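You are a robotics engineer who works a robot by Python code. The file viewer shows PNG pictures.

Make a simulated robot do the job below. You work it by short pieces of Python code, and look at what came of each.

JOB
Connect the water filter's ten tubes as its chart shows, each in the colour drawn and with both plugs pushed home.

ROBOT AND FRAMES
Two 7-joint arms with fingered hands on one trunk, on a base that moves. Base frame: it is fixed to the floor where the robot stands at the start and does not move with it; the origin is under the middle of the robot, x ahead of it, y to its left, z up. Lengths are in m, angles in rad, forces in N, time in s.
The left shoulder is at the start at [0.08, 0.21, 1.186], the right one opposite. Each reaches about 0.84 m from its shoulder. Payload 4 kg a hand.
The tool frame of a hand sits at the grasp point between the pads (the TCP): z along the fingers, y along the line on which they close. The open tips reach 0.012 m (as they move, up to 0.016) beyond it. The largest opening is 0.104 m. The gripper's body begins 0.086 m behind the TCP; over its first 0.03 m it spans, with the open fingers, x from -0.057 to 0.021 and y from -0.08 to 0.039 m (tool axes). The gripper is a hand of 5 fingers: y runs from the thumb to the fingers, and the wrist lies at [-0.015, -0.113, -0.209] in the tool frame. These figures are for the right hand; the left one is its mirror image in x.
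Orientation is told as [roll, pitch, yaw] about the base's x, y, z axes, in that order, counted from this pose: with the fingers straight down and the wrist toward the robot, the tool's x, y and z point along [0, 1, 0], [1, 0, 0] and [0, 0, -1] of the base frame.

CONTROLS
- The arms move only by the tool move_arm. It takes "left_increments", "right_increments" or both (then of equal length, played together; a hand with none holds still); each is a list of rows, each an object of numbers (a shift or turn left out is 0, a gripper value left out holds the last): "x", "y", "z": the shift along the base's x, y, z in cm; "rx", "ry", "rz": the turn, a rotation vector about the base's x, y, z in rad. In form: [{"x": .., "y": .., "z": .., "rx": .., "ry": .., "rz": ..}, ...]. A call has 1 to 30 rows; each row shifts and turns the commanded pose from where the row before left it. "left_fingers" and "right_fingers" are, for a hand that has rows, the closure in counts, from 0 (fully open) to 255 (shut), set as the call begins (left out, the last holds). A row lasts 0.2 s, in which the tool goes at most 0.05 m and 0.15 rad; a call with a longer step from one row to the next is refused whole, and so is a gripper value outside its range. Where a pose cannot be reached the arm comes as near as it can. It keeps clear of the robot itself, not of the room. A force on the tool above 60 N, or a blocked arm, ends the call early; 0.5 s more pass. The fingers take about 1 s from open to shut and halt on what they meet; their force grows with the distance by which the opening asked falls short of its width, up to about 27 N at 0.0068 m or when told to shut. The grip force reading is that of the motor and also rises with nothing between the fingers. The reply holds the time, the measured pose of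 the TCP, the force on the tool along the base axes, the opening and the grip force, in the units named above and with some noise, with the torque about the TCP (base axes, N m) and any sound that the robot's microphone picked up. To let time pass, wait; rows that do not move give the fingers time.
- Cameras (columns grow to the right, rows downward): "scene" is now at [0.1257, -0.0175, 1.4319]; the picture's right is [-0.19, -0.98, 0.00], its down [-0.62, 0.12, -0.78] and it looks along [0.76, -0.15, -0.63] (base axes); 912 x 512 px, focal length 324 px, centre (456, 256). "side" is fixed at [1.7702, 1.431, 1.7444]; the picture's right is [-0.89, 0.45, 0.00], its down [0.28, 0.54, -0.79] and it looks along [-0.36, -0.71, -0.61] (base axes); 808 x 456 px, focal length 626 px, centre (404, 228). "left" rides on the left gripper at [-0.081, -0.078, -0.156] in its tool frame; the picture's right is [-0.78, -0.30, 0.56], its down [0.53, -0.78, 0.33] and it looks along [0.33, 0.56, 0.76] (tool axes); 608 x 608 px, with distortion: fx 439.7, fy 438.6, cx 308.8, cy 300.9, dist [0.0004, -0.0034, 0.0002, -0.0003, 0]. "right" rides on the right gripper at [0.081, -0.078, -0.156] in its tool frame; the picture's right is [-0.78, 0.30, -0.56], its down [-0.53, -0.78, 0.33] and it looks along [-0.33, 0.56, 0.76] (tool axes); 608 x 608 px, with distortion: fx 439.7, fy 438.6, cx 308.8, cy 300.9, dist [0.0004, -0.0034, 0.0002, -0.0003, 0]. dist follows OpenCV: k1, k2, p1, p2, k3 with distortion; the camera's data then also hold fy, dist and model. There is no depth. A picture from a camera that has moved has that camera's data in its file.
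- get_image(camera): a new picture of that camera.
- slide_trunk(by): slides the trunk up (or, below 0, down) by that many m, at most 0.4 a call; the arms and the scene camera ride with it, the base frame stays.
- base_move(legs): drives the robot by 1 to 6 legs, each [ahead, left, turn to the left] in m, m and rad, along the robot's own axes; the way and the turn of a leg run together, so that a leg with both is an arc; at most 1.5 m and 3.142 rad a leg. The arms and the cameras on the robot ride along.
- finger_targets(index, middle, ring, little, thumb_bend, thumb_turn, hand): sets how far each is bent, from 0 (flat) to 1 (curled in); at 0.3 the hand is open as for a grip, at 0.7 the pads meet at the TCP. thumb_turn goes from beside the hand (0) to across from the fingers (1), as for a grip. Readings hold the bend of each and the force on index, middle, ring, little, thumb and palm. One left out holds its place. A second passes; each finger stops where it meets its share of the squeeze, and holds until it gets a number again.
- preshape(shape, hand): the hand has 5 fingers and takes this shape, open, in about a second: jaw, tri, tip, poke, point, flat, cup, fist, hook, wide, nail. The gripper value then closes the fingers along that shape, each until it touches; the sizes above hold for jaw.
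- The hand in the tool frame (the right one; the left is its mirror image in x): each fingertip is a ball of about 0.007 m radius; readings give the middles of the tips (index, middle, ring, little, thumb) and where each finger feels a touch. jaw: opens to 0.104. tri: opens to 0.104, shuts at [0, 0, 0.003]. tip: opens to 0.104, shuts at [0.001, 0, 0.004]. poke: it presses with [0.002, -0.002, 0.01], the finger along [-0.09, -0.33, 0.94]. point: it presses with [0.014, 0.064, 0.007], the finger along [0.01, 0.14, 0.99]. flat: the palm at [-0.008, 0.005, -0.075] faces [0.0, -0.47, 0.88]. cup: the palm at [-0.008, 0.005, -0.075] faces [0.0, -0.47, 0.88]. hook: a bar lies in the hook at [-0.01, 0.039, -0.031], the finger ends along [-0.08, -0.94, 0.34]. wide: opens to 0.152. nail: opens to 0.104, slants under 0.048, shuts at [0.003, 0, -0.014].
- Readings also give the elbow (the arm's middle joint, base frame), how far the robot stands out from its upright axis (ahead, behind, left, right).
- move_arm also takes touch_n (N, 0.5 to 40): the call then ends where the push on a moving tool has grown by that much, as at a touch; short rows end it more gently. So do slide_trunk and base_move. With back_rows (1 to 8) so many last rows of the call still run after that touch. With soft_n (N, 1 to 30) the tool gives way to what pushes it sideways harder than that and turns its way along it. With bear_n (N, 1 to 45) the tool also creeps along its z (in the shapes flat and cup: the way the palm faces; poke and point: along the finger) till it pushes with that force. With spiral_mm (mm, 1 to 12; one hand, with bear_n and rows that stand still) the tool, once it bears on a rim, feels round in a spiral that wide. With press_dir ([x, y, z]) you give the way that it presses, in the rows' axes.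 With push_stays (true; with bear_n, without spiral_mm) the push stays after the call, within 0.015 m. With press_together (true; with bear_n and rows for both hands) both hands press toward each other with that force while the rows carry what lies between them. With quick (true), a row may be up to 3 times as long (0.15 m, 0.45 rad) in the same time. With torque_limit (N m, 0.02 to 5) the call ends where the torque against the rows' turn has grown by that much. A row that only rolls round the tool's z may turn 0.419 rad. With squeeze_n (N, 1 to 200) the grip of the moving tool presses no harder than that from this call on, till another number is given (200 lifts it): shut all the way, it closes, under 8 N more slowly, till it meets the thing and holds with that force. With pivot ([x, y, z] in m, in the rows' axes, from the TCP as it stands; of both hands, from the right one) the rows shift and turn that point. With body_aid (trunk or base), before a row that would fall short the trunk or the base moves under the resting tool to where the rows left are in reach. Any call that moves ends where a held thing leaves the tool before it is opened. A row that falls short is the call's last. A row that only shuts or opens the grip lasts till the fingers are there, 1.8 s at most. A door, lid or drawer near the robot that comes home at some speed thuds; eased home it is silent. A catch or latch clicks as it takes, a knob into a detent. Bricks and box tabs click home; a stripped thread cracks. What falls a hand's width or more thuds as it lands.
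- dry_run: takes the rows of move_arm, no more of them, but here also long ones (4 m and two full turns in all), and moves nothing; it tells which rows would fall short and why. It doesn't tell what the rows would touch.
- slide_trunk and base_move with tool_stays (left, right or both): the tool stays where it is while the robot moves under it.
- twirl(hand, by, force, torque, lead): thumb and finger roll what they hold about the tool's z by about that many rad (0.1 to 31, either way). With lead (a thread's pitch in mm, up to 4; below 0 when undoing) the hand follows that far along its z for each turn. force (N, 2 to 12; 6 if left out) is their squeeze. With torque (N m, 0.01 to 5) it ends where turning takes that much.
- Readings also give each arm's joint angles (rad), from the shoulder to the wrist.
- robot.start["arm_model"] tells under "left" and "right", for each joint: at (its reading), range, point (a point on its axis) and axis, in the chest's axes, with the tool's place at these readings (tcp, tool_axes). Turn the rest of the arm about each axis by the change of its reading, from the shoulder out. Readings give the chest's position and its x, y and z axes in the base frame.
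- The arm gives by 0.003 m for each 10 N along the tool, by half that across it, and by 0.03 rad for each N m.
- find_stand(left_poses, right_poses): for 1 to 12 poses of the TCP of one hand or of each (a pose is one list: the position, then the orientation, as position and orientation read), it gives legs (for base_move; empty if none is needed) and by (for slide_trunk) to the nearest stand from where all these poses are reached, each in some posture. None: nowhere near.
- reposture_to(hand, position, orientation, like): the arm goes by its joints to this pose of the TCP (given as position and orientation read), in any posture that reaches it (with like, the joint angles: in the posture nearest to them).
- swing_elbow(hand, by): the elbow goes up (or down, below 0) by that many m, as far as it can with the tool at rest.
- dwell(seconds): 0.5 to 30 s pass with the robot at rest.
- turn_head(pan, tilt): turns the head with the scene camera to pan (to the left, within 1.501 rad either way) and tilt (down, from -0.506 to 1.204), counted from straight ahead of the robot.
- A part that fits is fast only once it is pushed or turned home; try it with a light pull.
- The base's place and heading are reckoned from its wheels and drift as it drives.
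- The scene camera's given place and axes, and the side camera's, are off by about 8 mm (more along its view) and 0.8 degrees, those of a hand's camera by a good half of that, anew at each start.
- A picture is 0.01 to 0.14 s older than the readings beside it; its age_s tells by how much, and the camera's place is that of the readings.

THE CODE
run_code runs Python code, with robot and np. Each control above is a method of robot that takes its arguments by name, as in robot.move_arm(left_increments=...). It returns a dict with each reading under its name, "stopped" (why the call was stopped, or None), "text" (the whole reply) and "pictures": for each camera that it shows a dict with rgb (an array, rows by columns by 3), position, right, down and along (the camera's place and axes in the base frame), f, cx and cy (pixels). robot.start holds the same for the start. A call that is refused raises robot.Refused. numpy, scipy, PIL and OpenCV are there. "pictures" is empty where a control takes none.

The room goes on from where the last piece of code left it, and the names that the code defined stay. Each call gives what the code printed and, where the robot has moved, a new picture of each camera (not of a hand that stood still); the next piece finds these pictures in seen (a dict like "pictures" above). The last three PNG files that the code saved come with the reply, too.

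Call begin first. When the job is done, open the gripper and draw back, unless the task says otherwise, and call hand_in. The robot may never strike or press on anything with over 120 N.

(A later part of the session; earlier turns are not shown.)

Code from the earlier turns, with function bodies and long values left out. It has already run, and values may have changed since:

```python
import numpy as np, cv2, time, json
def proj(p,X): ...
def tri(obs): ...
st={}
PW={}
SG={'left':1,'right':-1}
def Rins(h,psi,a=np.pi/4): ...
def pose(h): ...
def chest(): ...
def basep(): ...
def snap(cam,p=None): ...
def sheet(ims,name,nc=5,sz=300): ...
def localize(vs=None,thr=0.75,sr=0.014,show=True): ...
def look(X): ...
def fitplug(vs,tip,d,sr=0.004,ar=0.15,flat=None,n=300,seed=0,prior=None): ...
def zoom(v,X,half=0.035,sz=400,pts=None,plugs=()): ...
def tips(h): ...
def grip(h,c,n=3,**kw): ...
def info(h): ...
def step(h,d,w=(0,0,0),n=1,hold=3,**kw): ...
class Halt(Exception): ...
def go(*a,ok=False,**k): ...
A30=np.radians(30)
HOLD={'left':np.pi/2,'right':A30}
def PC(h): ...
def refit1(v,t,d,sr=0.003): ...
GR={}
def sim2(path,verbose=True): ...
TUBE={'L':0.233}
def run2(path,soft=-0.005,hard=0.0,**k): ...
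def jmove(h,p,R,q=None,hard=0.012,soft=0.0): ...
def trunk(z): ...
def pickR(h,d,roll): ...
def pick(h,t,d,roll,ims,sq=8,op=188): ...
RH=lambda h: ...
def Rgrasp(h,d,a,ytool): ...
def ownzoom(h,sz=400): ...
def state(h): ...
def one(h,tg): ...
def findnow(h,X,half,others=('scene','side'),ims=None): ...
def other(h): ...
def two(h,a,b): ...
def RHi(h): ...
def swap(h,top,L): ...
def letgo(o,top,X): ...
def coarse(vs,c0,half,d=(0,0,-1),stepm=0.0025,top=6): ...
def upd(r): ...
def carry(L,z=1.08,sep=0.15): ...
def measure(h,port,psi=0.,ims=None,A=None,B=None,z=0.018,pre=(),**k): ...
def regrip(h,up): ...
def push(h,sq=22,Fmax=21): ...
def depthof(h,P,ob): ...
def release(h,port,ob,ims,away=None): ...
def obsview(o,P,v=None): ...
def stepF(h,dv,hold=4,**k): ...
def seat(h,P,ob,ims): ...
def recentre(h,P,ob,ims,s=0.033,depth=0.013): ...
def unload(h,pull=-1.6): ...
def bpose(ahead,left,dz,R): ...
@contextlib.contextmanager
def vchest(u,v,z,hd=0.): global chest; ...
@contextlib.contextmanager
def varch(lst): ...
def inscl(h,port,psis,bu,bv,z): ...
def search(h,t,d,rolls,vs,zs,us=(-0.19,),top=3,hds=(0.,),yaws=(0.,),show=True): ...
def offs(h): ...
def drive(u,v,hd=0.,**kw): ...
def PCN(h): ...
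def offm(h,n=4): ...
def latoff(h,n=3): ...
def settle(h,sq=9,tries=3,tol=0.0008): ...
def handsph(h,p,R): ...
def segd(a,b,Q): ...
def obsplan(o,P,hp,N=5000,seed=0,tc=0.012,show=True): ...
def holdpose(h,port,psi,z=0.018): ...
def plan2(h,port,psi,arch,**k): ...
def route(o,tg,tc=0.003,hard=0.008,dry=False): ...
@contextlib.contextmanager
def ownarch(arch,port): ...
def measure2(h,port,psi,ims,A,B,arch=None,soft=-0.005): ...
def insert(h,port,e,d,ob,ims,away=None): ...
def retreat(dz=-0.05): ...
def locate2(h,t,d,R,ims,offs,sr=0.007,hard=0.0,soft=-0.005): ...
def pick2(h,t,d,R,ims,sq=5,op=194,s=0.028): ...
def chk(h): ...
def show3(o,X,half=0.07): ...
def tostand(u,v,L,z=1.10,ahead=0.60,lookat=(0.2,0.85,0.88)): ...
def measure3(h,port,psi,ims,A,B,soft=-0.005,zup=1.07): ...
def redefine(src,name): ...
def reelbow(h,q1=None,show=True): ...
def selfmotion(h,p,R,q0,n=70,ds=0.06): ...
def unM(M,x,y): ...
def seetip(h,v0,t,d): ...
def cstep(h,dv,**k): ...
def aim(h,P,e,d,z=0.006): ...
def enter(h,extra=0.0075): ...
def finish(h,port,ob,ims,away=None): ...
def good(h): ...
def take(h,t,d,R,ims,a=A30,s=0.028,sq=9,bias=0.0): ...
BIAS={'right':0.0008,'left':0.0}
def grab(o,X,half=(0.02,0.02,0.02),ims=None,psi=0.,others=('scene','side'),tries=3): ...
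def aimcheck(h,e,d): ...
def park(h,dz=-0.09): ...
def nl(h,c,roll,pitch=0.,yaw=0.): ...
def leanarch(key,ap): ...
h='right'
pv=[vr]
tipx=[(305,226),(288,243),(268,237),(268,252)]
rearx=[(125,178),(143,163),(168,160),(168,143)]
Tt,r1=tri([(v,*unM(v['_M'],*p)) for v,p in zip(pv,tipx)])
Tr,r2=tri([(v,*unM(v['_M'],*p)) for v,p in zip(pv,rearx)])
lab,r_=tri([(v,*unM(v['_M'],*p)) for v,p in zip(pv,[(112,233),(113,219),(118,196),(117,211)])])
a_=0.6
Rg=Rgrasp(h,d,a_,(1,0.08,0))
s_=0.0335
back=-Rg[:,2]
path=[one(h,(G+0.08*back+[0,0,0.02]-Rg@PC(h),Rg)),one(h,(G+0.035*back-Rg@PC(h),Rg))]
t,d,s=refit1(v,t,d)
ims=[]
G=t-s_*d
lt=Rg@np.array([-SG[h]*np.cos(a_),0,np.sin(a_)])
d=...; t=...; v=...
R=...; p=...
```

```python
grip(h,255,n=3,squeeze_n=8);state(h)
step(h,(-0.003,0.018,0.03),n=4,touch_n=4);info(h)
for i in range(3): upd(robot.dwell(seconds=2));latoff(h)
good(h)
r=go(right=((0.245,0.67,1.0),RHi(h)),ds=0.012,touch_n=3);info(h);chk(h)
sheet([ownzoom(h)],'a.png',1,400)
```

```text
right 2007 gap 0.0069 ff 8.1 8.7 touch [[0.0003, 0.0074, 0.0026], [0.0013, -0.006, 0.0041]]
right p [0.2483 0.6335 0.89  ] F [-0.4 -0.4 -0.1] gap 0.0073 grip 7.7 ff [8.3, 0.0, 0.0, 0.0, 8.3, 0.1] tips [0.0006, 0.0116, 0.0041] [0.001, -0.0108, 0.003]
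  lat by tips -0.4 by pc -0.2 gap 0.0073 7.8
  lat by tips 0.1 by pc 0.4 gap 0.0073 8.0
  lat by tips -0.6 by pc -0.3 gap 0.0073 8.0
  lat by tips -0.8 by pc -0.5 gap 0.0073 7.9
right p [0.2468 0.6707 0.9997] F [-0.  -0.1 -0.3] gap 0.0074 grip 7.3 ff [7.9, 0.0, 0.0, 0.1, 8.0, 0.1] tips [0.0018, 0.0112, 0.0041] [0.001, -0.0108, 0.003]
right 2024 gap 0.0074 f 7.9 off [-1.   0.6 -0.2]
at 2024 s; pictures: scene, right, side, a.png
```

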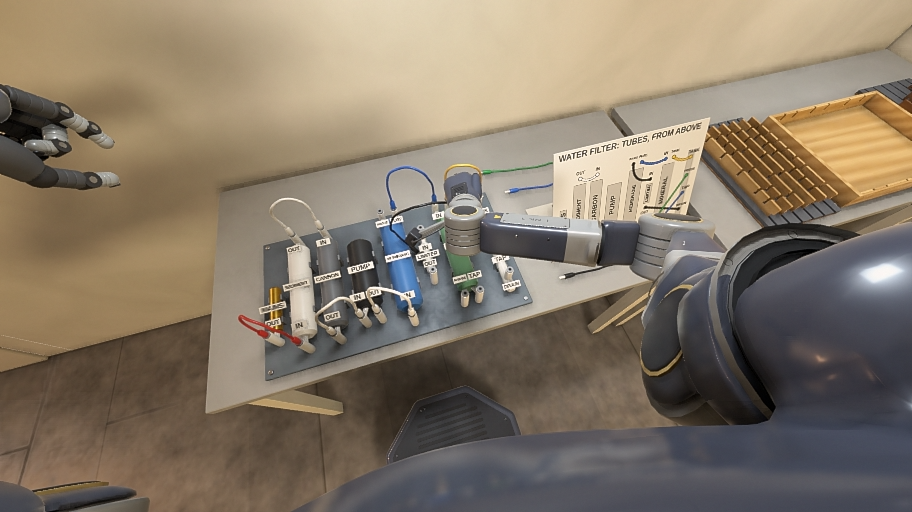

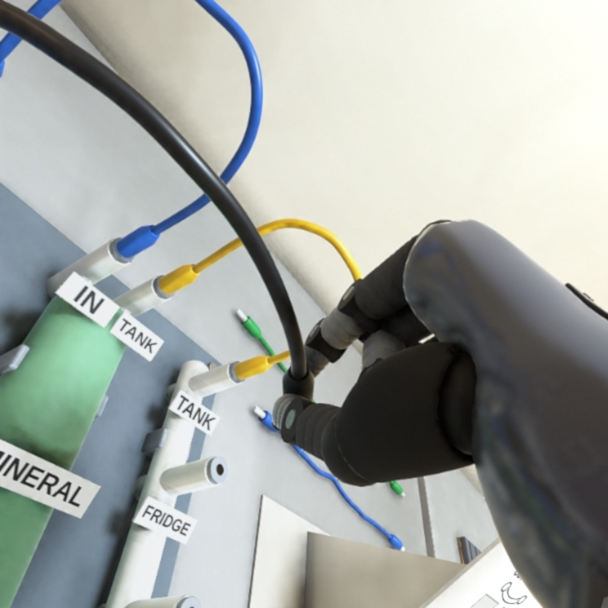

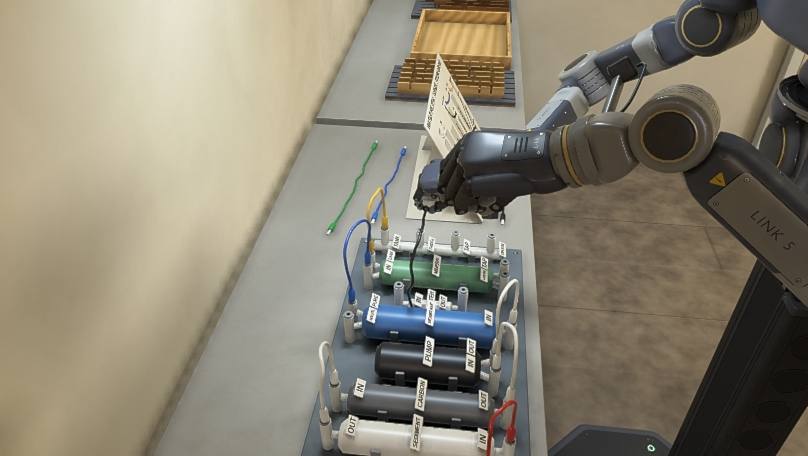

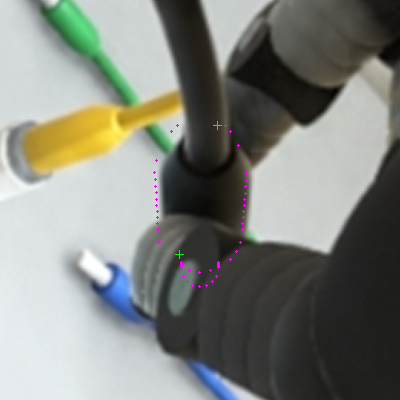

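```python
trunk(1.45);o='left';grip(o,165,n=1)
top=np.array([0.25,0.78,1.315]);X=top+[-0.018,0.115,-0.312]
jmove(o,X+[-0.012,0.09,0.035],Rins(o,0,A30));look(X);chk(h)
r=go(right=((0.25,0.70,1.19),RHi(h)),ds=0.015,touch_n=2.5);print(r['stopped']);info(h)
if r['stopped']: raise Halt('snag')
run2([one(h,((0.25,0.73,1.27),RHi(h))),one(h,(top,RHi(h)))],ds=0.015,hold=2);chk(h)
vs=show3(o,X)
```

```text
right 2032 gap 0.0047 f 7.9 off [-0.9 -0.2  0.3]
None
right p [0.2519 0.7011 1.1916] F [ 0.   0.7 -0.6] gap 0.0073 grip 8.0 ff [8.0, 0.0, 0.0, 0.1, 8.1, 0.1] tips [0.0018, 0.0112, 0.0041] [0.0019, -0.0117, 0.0037]
right 2042 gap 0.0068 f 7.7 off [-0.6 -0.3  0.1]
at 2044 s; pictures: scene, right, left, side, a.png
```

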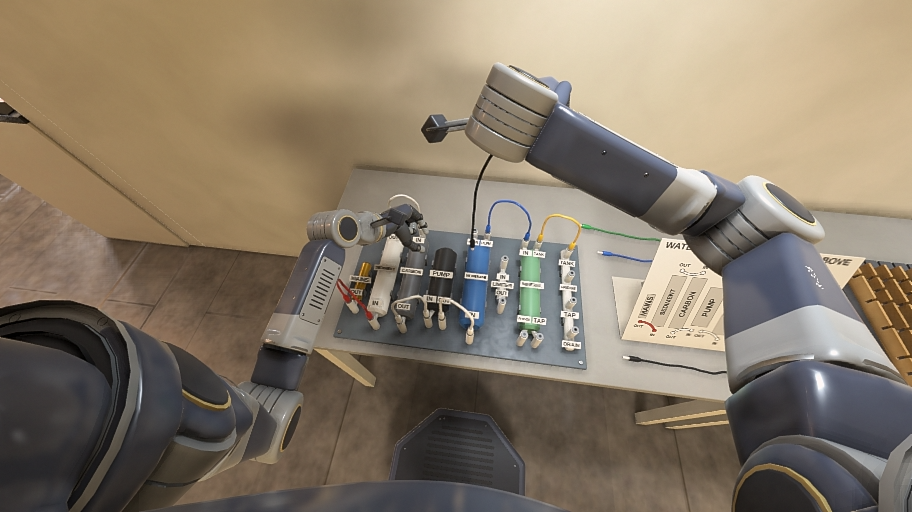

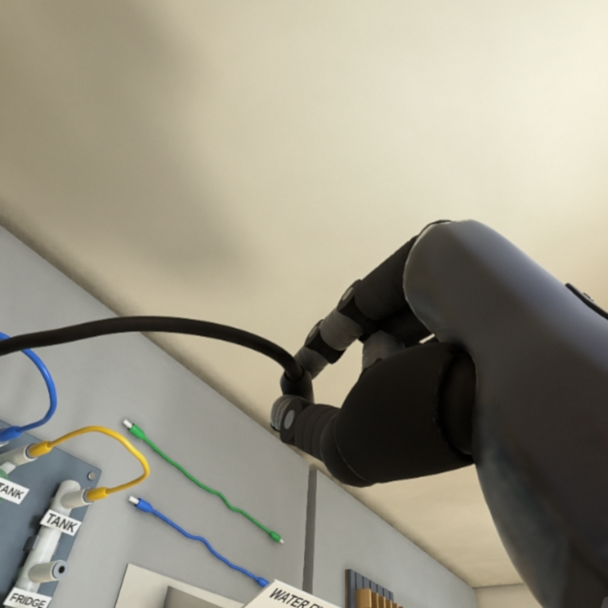

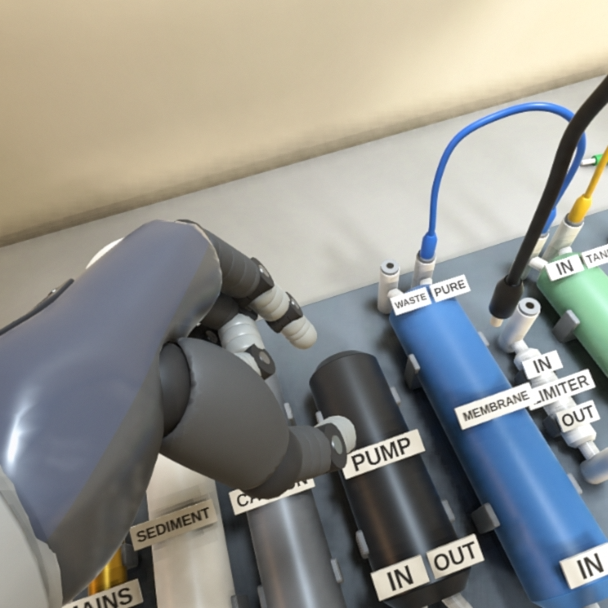

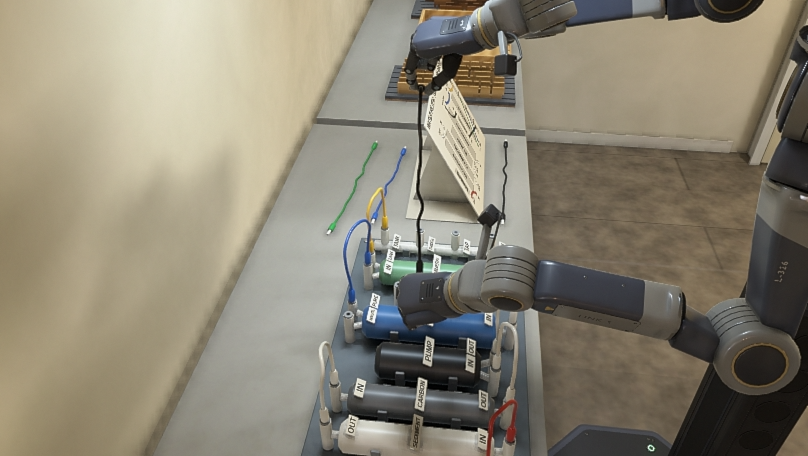

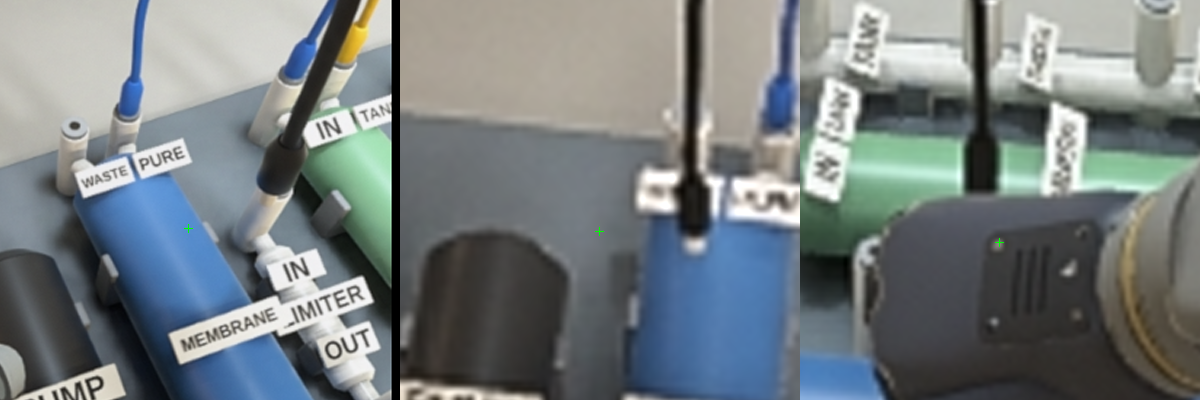

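```python
import inspect
print(h,o,X,top,TUBE)
print(pose('left'),pose('right'))
```

```text
right left [0.232 0.895 1.003] [0.25  0.78  1.315] {'L': 0.32}
(array([0.2201, 0.9848, 1.0388]), array([[-0.0006,  1.    , -0.0008],
       [ 0.8668,  0.0002, -0.4986],
       [-0.4986, -0.001 , -0.8668]])) (array([0.2503, 0.7789, 1.3148]), array([[ 0.1023,  0.9544,  0.2803],
       [ 0.9381,  0.0011, -0.3463],
       [-0.3309,  0.2984, -0.8953]]))
at 2044 s; pictures: none, as the robot has not moved
```

```python
upd(robot.dwell(seconds=2.0)); chk('right')
Xh=X+np.array([0.005,-0.033,0])
vs=show3('left',Xh)
```

```text
right 2046 gap 0.0068 f 7.7 off [-0.7  0.2  0.6]
at 2046 s; pictures: scene, side, a.png
```

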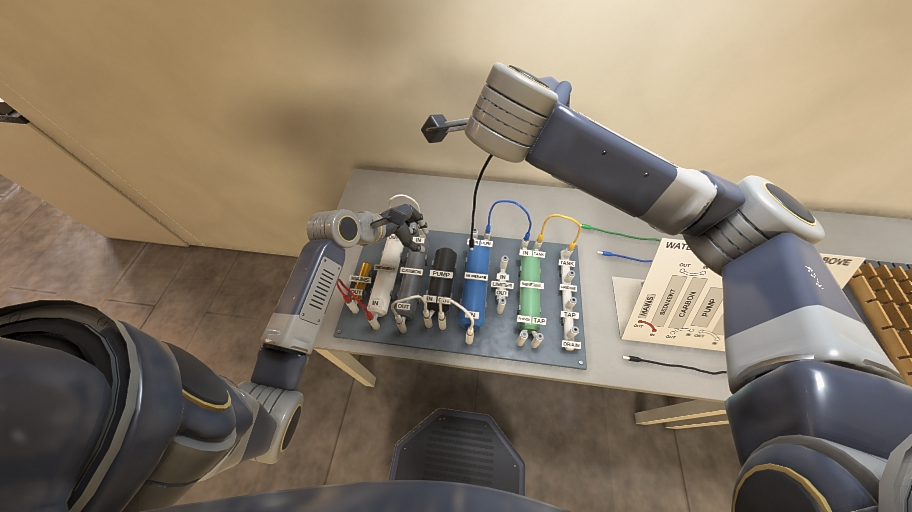

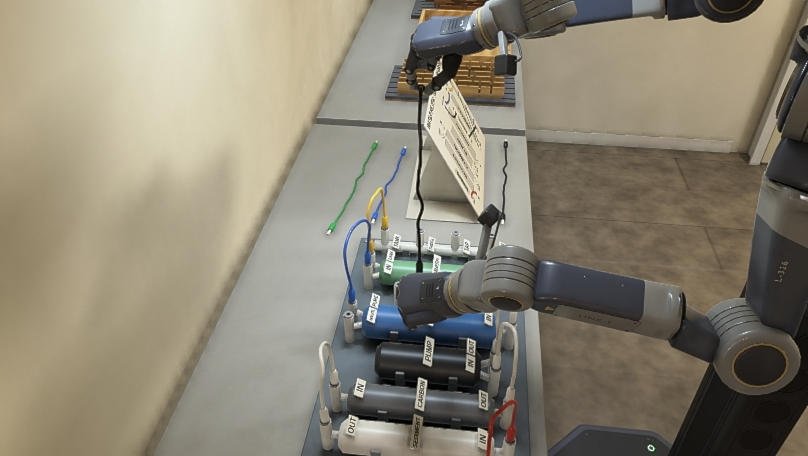

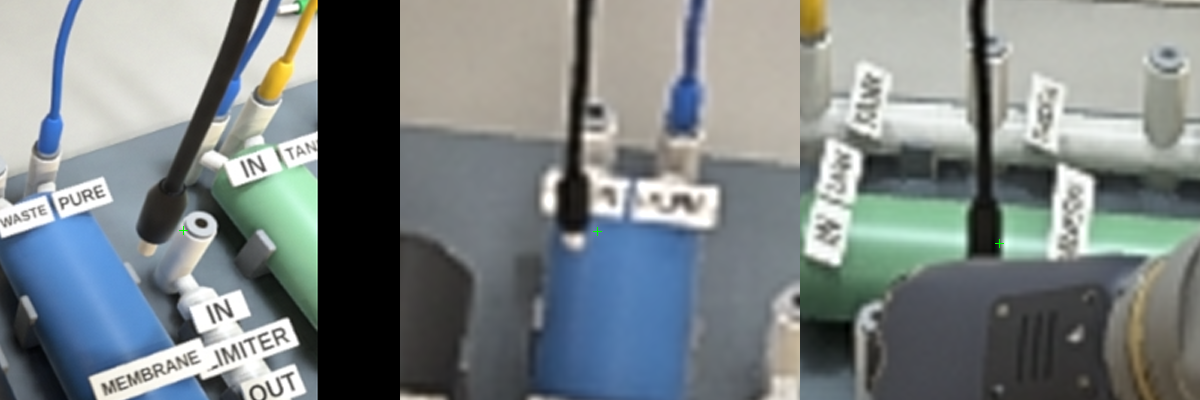

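```python
ims=[]
try:
    grab('left',Xh+np.array([0.003,0.008,-0.004]),(0.014,0.014,0.014),ims,others=('scene',))
    good('left'); chk('right')
except Halt as ex: print('HALT',ex)
sheet(ims,'a.png',4,300)
```

```text
hanging [0.2417 0.8697 0.9861] [ 0.0009 -0.0573 -0.9984] 0.47
hanging [0.2426 0.8705 0.9841] [ 0.0085 -0.0618 -0.9981] 0.51
 err mm [ 0.8 -0.5  1.2] lat 0.5 0.44
left 2052 gap 0.0002 ff 0.1 0.0 touch []
retry: not held
hanging [0.2419 0.8761 0.9879] [ 0.0247 -0.0388 -0.9989] 0.51
 err mm [ 2.4 -1.2  0.1] lat 1.2 0.46
 err mm [-0.8 -0.  -1.3] lat -0.0 0.44
left 2062 gap 0.0073 ff 2.8 2.8 touch [[0.0009, 0.0045, 0.0033], [0.0004, -0.0057, 0.0024]]
left 2063 gap 0.0062 ff 3.5 3.5 touch [[0.0014, 0.0053, 0.0037], [0.0011, -0.0074, 0.002]]
  lat by tips -2.5 by pc -1.9 gap 0.0060 3.5
retry: no touch
hanging [0.2397 0.8674 0.9815] [ 0.0593 -0.0503 -0.997 ] 0.48
HALT second look differs
at 2077 s; pictures: scene, left, side, a.png
```

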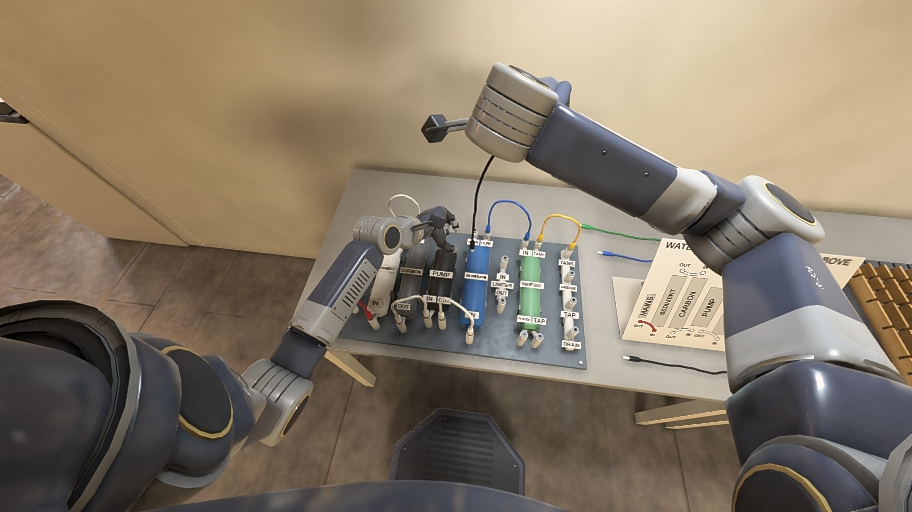

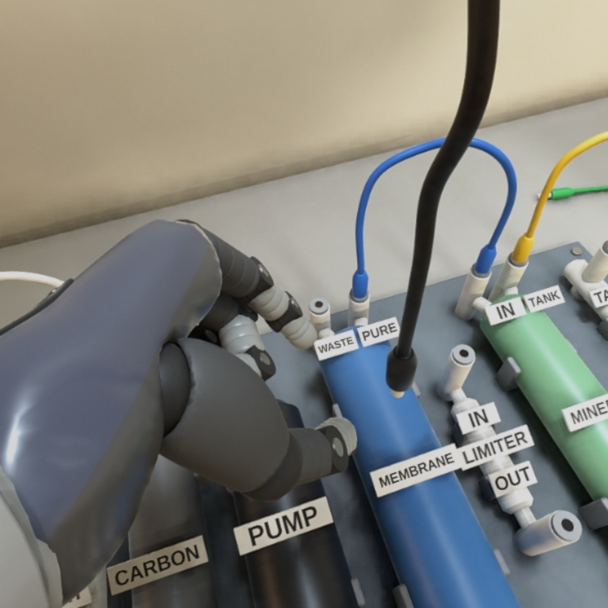

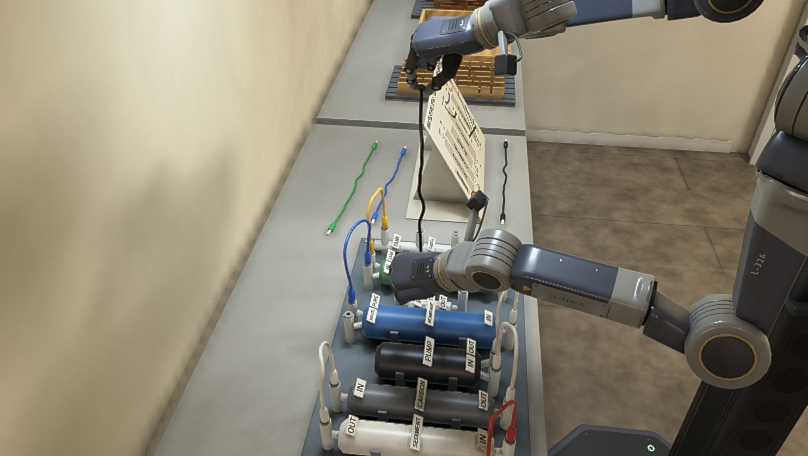

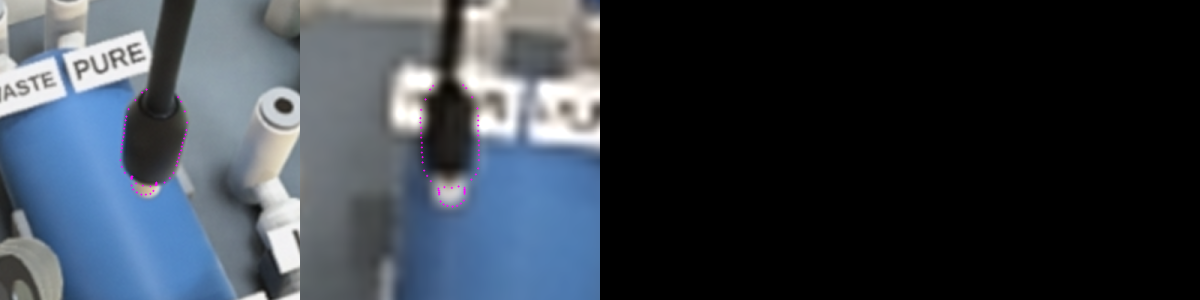

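```python
print(BIAS)
chk('right')
```

```text
        grip(h,195,n=2);p,R=pose(h);step(h,R@lt*e*0.85,hold=5)
        grip(h,255,n=5,squeeze_n=4)
        if not held(h) and st[h+'_finger_gap']<0.003: raise Halt('missed')
        grip(h,255,n=3,squeeze_n=sq)
    else: latoff(h)
    state(h)

{'right': 0.0008, 'left': 0.0}
right 2077 gap 0.0066 f 7.6 off [-0.2  0.2 -0.8]
at 2077 s; pictures: none, as the robot has not moved
```

```python
Xh=np.array([0.241,0.870,0.984])
vs=[]
for i in range(8):
    vs.append(snap('left'))
    upd(robot.dwell(seconds=0.5))
for v in vs:
    t,d,s=fitplug([v],Xh,(0,-0.05,-1),sr=0.004,ar=0.1,n=80)
    print(proj(v,t),round(s,2))
sheet([zoom(v,Xh+[0,0,0.02],half=0.03,pts=[Xh]) for v in vs],'a.png',4,300)
```

```text
[397.6808 392.1482] 0.44
[397.4379 392.3152] 0.46
[397.373  392.1306] 0.47
[397.3735 392.3072] 0.47
[397.4427 392.3597] 0.47
[397.5696 392.265 ] 0.46
[397.4638 392.39  ] 0.46
[397.5021 392.2895] 0.47
at 2081 s; pictures: scene, side, a.png
```

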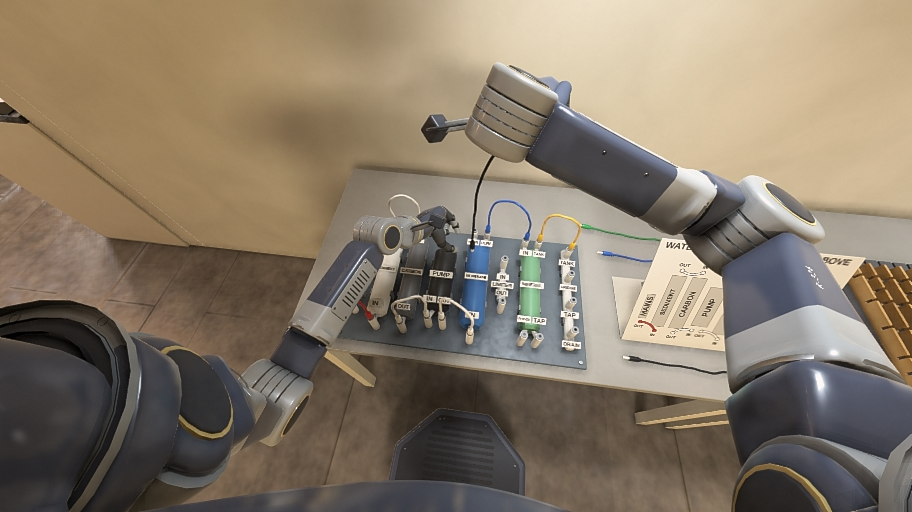

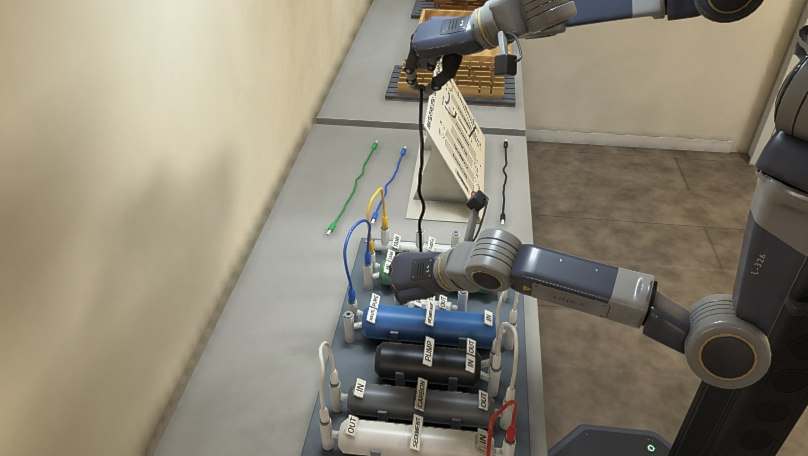

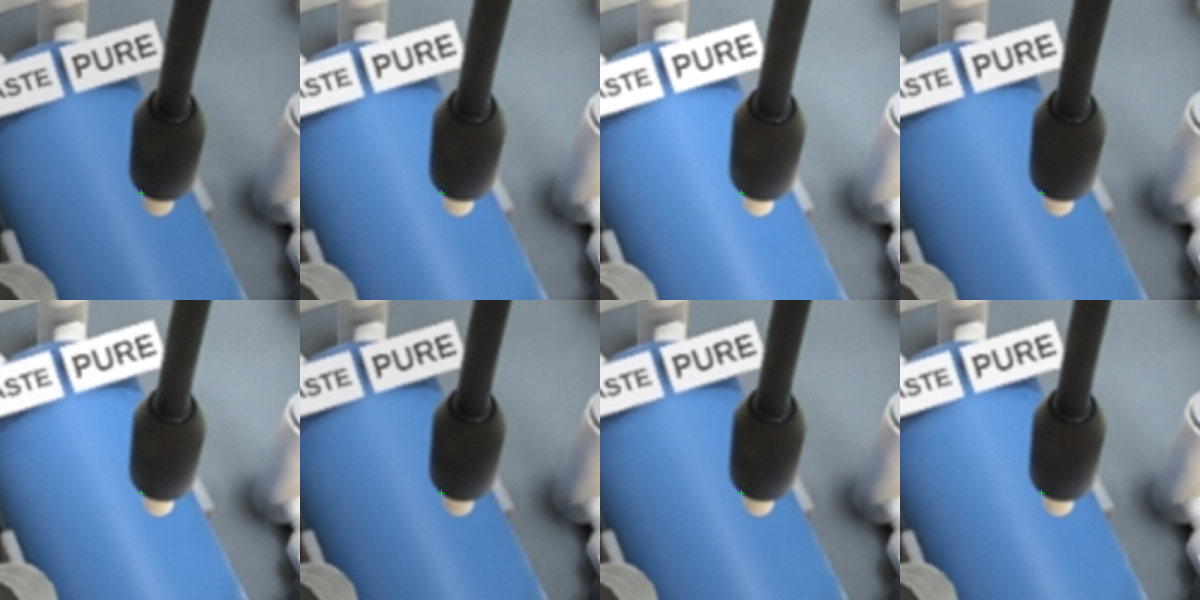

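```python
p0,R0=pose('left')
vs=[snap('left')]
for off in ([0.04,0.015,0.0],[-0.045,0.02,-0.0],[0,0.03,-0.02]):
    run2([one('left',(p0+np.array(off),R0))],hold=3,ds=0.02,quiet=True); vs.append(snap('left'))
t,d,s=fitplug(vs,(0.2397,0.8674,0.9815),(0.03,-0.05,-1),sr=0.002,ar=0.1,n=150)
print(t,d,s)
sheet([zoom(v,t-0.022*d,plugs=[(t,d)]) for v in vs],'a.png',4,300)
chk('right')
```

```text
[0.2387 0.8691 0.9856] [ 0.0617 -0.027  -0.9977] 0.34583541847366306
right 2086 gap 0.0066 f 7.6 off [-0.5  0.6 -0.4]
at 2086 s; pictures: scene, left, side, a.png
```

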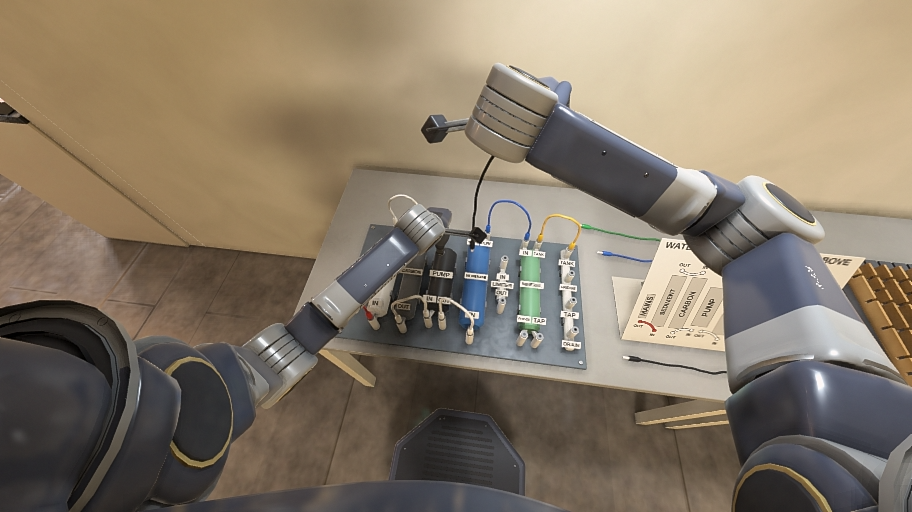

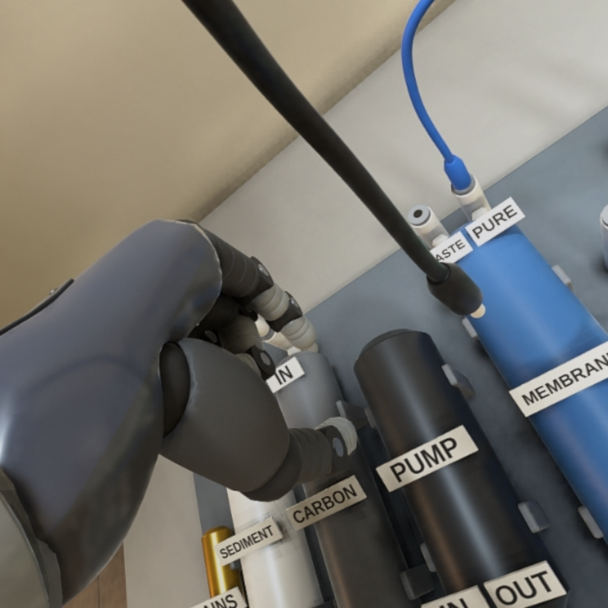

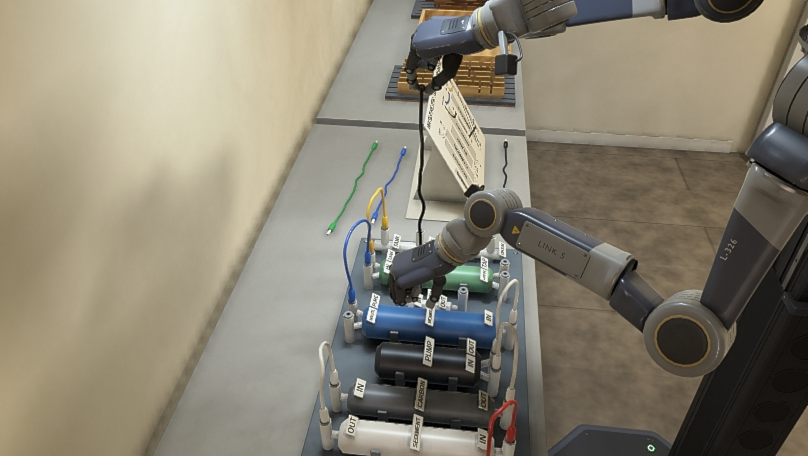

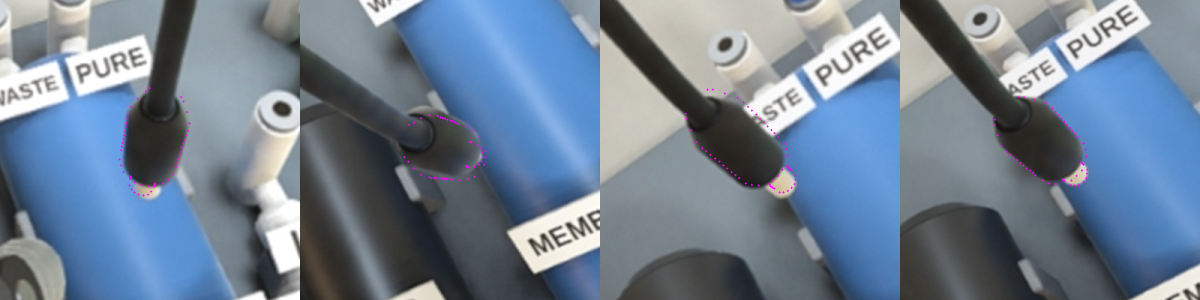

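```python
import types
for k,f in list(globals().items()):
    if isinstance(f,types.FunctionType) and f.__globals__ is globals():
        def names(c):
            s=set(c.co_names)
            for x in c.co_consts:
                if isinstance(x,types.CodeType): s|=names(x)
            return s
        n=names(f.__code__)&{'R0','p0','vs','t','d','s','Xh','off','v','i','f','k','n'}
        if n: print(k,n)
print(R0)
```

```text
Rb {'R0'}
rpy {'R0'}
Rins {'R0'}
Rpick {'R0'}
E {'R0'}
pickR {'R0'}
RH {'R0'}
RHi {'R0'}
swap {'R0'}
carry {'R0'}
park {'R0'}
[[ 0.0132  0.9996  0.0248]
 [ 0.8441  0.0022 -0.5362]
 [-0.536   0.028  -0.8437]]
at 2086 s; pictures: none, as the robot has not moved
```

```python
Rkeep=R0.copy()
R0=np.array([[0,1,0],[1,0,0],[0,0,-1.]])
print(pose('left'),pose('right'),p0)
print(st['left_force'] if 'left_force' in st else [k for k in st.keys()])
# guard: list of all global names that helpers read
def gnames():
    out={}
    for k,f in list(globals().items()):
        if isinstance(f,types.FunctionType) and f.__globals__ is globals():
            def names(c):
                s=set(c.co_names)
                for x in c.co_consts:
                    if isinstance(x,types.CodeType): s|=names(x)
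                return s
            for n_ in names(f.__code__):
                if n_ in globals() and not isinstance(globals()[n_],(types.FunctionType,types.ModuleType,type)): out.setdefault(n_,[]).append(k)
    return out
print(sorted(gnames().keys()))
```

```text
(array([0.2426, 0.9436, 1.0017]), array([[ 0.0028,  1.    ,  0.003 ],
       [ 1.    , -0.0028,  0.002 ],
       [ 0.002 ,  0.003 , -1.    ]])) (array([0.2516, 0.7796, 1.3154]), array([[ 0.1027,  0.9547,  0.2791],
       [ 0.9384,  0.0002, -0.3457],
       [-0.3301,  0.2974, -0.8959]])) [0.242  0.9116 1.0184]
['stopped', 'text', 'time_s', 'left_position', 'left_orientation', 'left_wrist_force', 'left_mean force', 'left_torque', 'left_finger_gap', 'left_grip_force', 'left_shape', 'left_bend', 'left_finger forces', 'left_fingertips', 'left_joint angles', 'left_elbow', 'right_position', 'right_orientation', 'right_wrist_force', 'right_mean force', 'right_torque', 'right_finger_gap', 'right_grip_force', 'right_shape', 'right_bend', 'right_finger forces', 'right_fingertips', 'right_joint angles', 'right_elbow', "right joints allow a turn about the tool's z of", 'trunk travel left (down, up)', 'robot x, y, heading', 'stands out', 'chest position', 'chest axes', 'head pan, tilt', "left joints allow a turn about the tool's z of", 'stopped in row 5 (right hand)', 'stopped in row 3 (right hand)', 'right hand out of reach, approached as far as the arm can', 'heard', 'stopped in row 3 (left hand)', 'stopped in row 7 (left hand)', 'stopped (left hand)', 'right_touch']
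['A30', 'ARCH', 'ARM', 'BIAS', 'CA', 'CAL', 'CAMT', 'CB', 'CM', 'FR', 'GR', 'HEARD', 'HOLD', 'HSP', 'HSR', 'INS', 'MASK', 'MASKD', 'PR', 'PS', 'PW', 'R0', 'Rl', 'Rr', 'SAT', 'SG', 'SIDE', 'TM', 'TUBE', 'USED', 'WT', 'ZT', 'c_', 'pc', 'q0', 'r_', 'robot', 'st', 'th', 'x']
at 2086 s; pictures: none, as the robot has not moved
```

```python
Rt=Rins('left',0.,A30)
pp=np.array([0.242,0.925,1.0184])
vs=[]
for off in ([0,0.02,0.0],[0.04,0.005,0.0],[-0.04,0.0,-0.0]):
    run2([one('left',(pp+np.array(off),Rt))],hold=3,ds=0.02,quiet=True); vs.append(snap('left'))
t,d,s=fitplug(vs,(0.2387,0.8691,0.9856),(0.03,-0.05,-1),sr=0.002,ar=0.1,n=150)
print(t,d,s)
sheet([zoom(v,t-0.022*d,plugs=[(t,d)]) for v in vs],'a.png',4,300)
chk('right')
```

```text
[0.2427 0.8691 0.981 ] [ 0.0519 -0.0589 -0.9969] 0.34281946351584147
right 2091 gap 0.0087 f 8.2 off [-0.2  0.6 -0.3]
at 2091 s; pictures: scene, left, side, a.png
```

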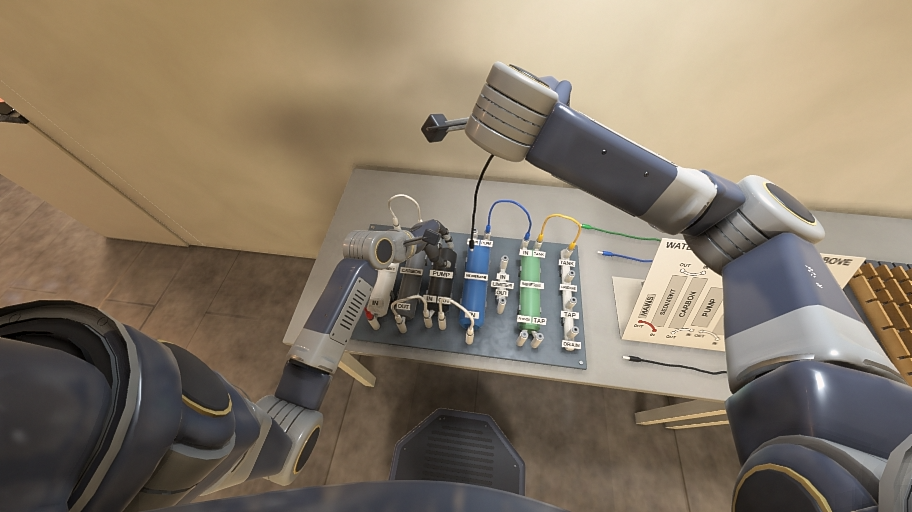

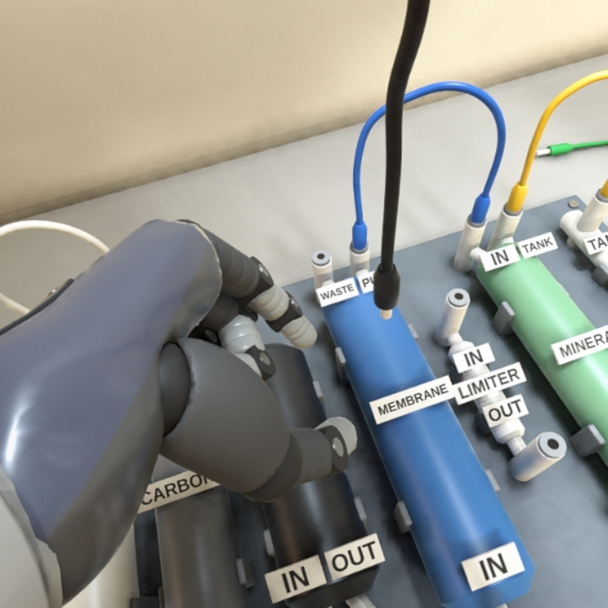

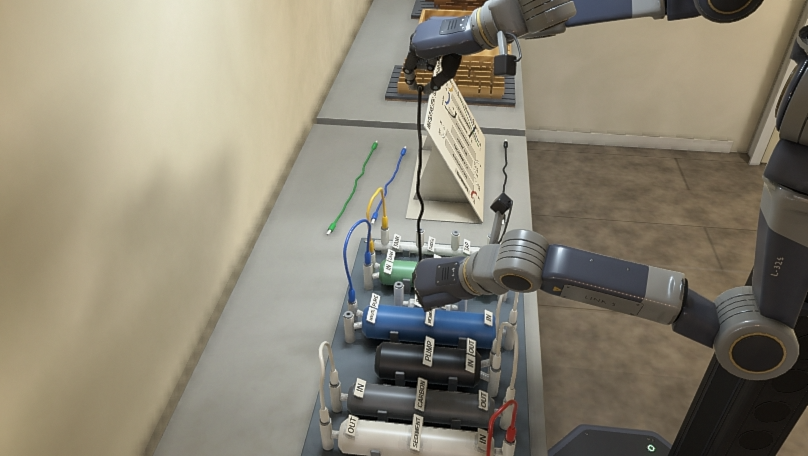

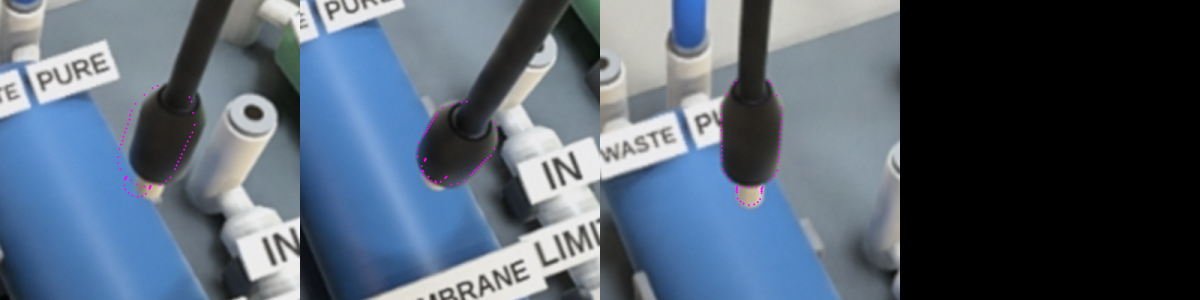

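```python
upd(robot.dwell(seconds=3.0)); chk('right'); print(pose('right')[0], chest())
ims=[]
try:
    grab('left',t,(0.008,0.008,0.006),ims,others=('scene',),tries=2)
    good('left'); chk('right')
except Halt as ex: print('HALT',ex)
sheet(ims,'a.png',4,300)
```

```text
right 2094 gap 0.0087 f 8.1 off [-0.1  0.8  0.6]
[0.2508 0.7803 1.3151] (array([-0.294 ,  0.8437,  1.4484]), array([[ 1.    ,  0.002 ,  0.0025],
       [-0.002 ,  1.    ,  0.0002],
       [-0.0025, -0.0002,  1.    ]]))
hanging [0.2415 0.8694 0.9815] [ 0.0311 -0.0613 -0.9976] 0.5
hanging [0.2424 0.8702 0.9797] [ 0.0683 -0.0631 -0.9957] 0.47
 err mm [ 1.3 -1.3  3.9] lat 1.5 0.44
 err mm [-0.8 -1.3 -1.1] lat 1.3 0.43
 err mm [ 0.9 -0.8  0.2] lat 0.8 0.44
 err mm [-0.3  0.8  0.6] lat -0.7 0.44
left 2102 gap 0.0 ff 0.0 0.0 touch []
retry: not held
hanging [0.2436 0.8737 0.9804] [ 0.0227 -0.0398 -0.999 ] 0.51
 err mm [-0.1 -0.8 -0. ] lat 0.8 0.43
 err mm [ 0.1  1.6 -0.1] lat -1.6 0.44
 err mm [1.4 0.4 1.6] lat -0.4 0.43
left 2113 gap 0.0066 ff 5.0 4.9 touch [[-0.0007, 0.0069, 0.0027], [0.0004, -0.0066, 0.0028]]
left 2114 gap 0.0049 ff 9.2 9.1 touch [[-0.0005, 0.0062, 0.0036], [0.0005, -0.0059, 0.0037]]
  lat by tips -0.2 by pc -0.1 gap 0.0049 9.2
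left 2115 gap 0.0049 ff 9.2 9.2 touch [[-0.0008, 0.0065, 0.0041], [0.0, -0.006, 0.0032]]
  lat by tips 0.4 by pc 0.7 gap 0.0044 9.0
right 2116 gap 0.0069 f 7.8 off [ 0.1 -0.3 -0.9]
at 2116 s; pictures: scene, left, side, a.png
```

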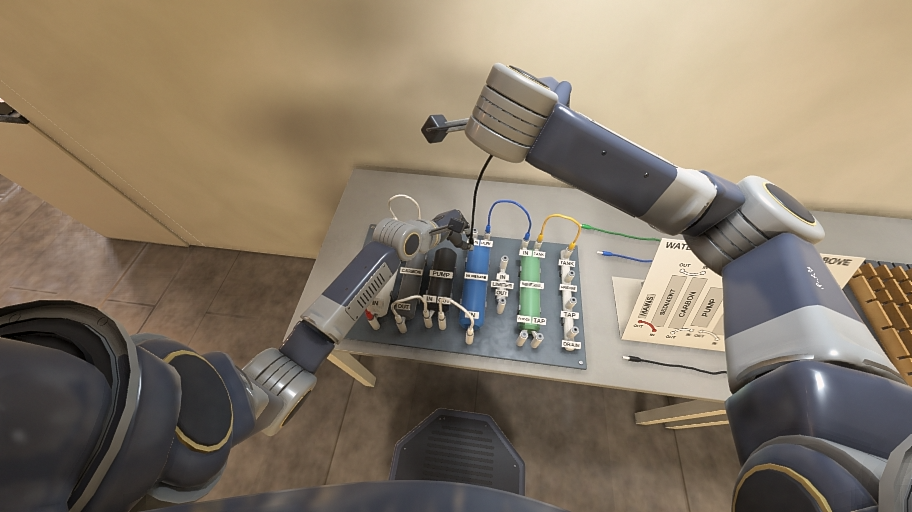

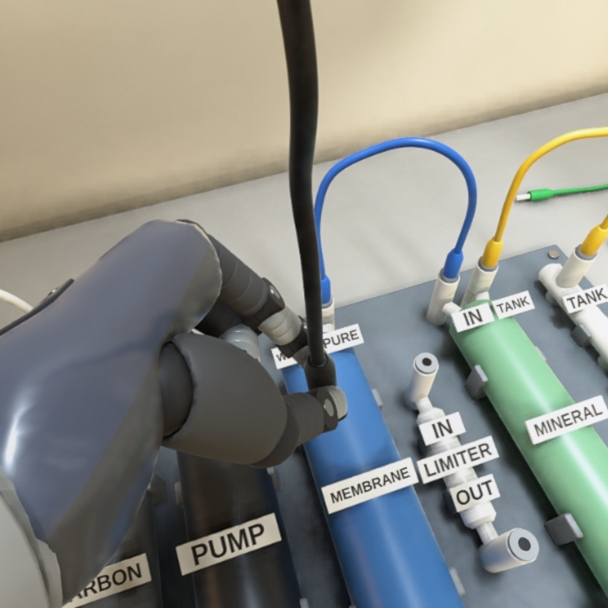

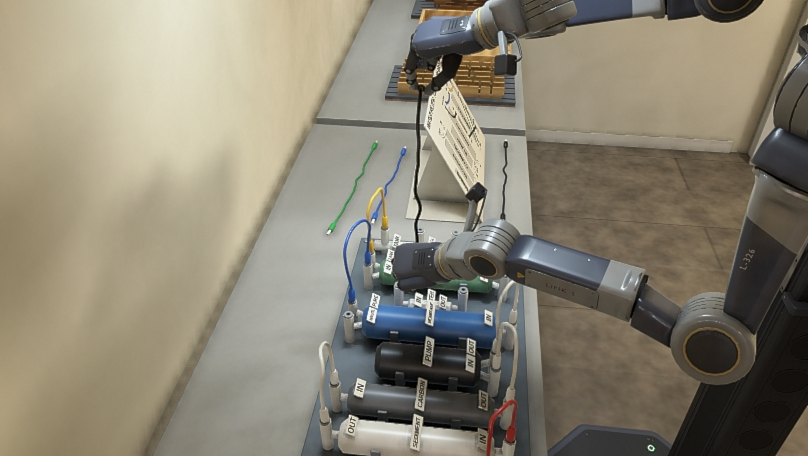

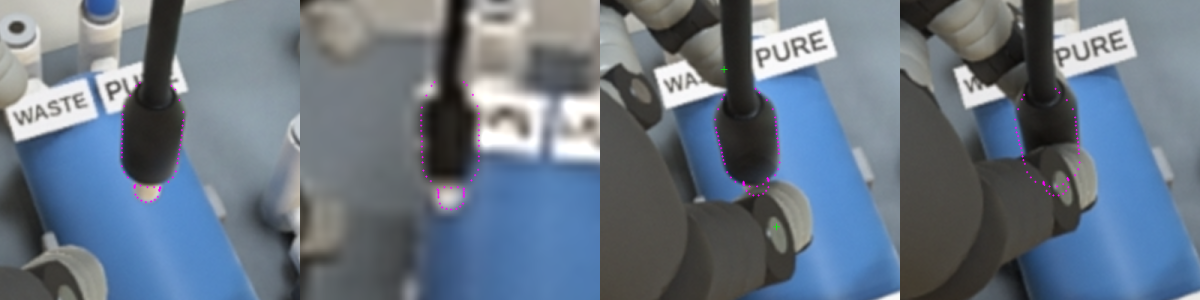

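```python
try:
    tostand(-0.24,0.82,0.32,z=1.13,ahead=0.56)
    trunk(1.39)
    for hh in SG: chk(hh)
except Halt as ex: print('HALT',ex)
print(pose('left')[0],pose('right')[0],basep(),chest()[0])
```

```text
loc 7 [-0.     -0.0001 -0.001 ] med px 0.05 out 0
base [-0.2399  0.8213  0.0051] chest z 1.449
left 2125 gap 0.0048 f 9.4 off [-0.9  1.1  0.9]
right 2125 gap 0.0059 f 8.3 off [ 0.8  0.4 -0.6]
left 2126 gap 0.0048 f 9.4 off [-0.6  0.8  0.4]
right 2126 gap 0.0079 f 8.2 off [ 0.   0.5 -0.5]
[0.3202 0.8983 1.0729] [0.3207 0.7497 1.07  ] [-0.2399  0.8213  0.0051] [-0.2384  0.8231  1.3911]
            pp=(p-P)[:2]
            if abs(np.cross(np.r_[pp,0],np.r_[w[:2],0])[2])/np.linalg.norm(w[:2])<0.028: continue
        occ=min(segd(c,X,Q).min() for X in(P,P+[0,0,0.025]))
        C.append((p,R,w/D,D*3+dev*(0.7 if hold else 0.3)+el*0.4+(0.6 if occ<0.013 else 0),np.arctan2(w[1],-w[0])))
    if len(C)<2: raise Halt('no observer poses')
at 2126 s; pictures: scene, right, left, side
```

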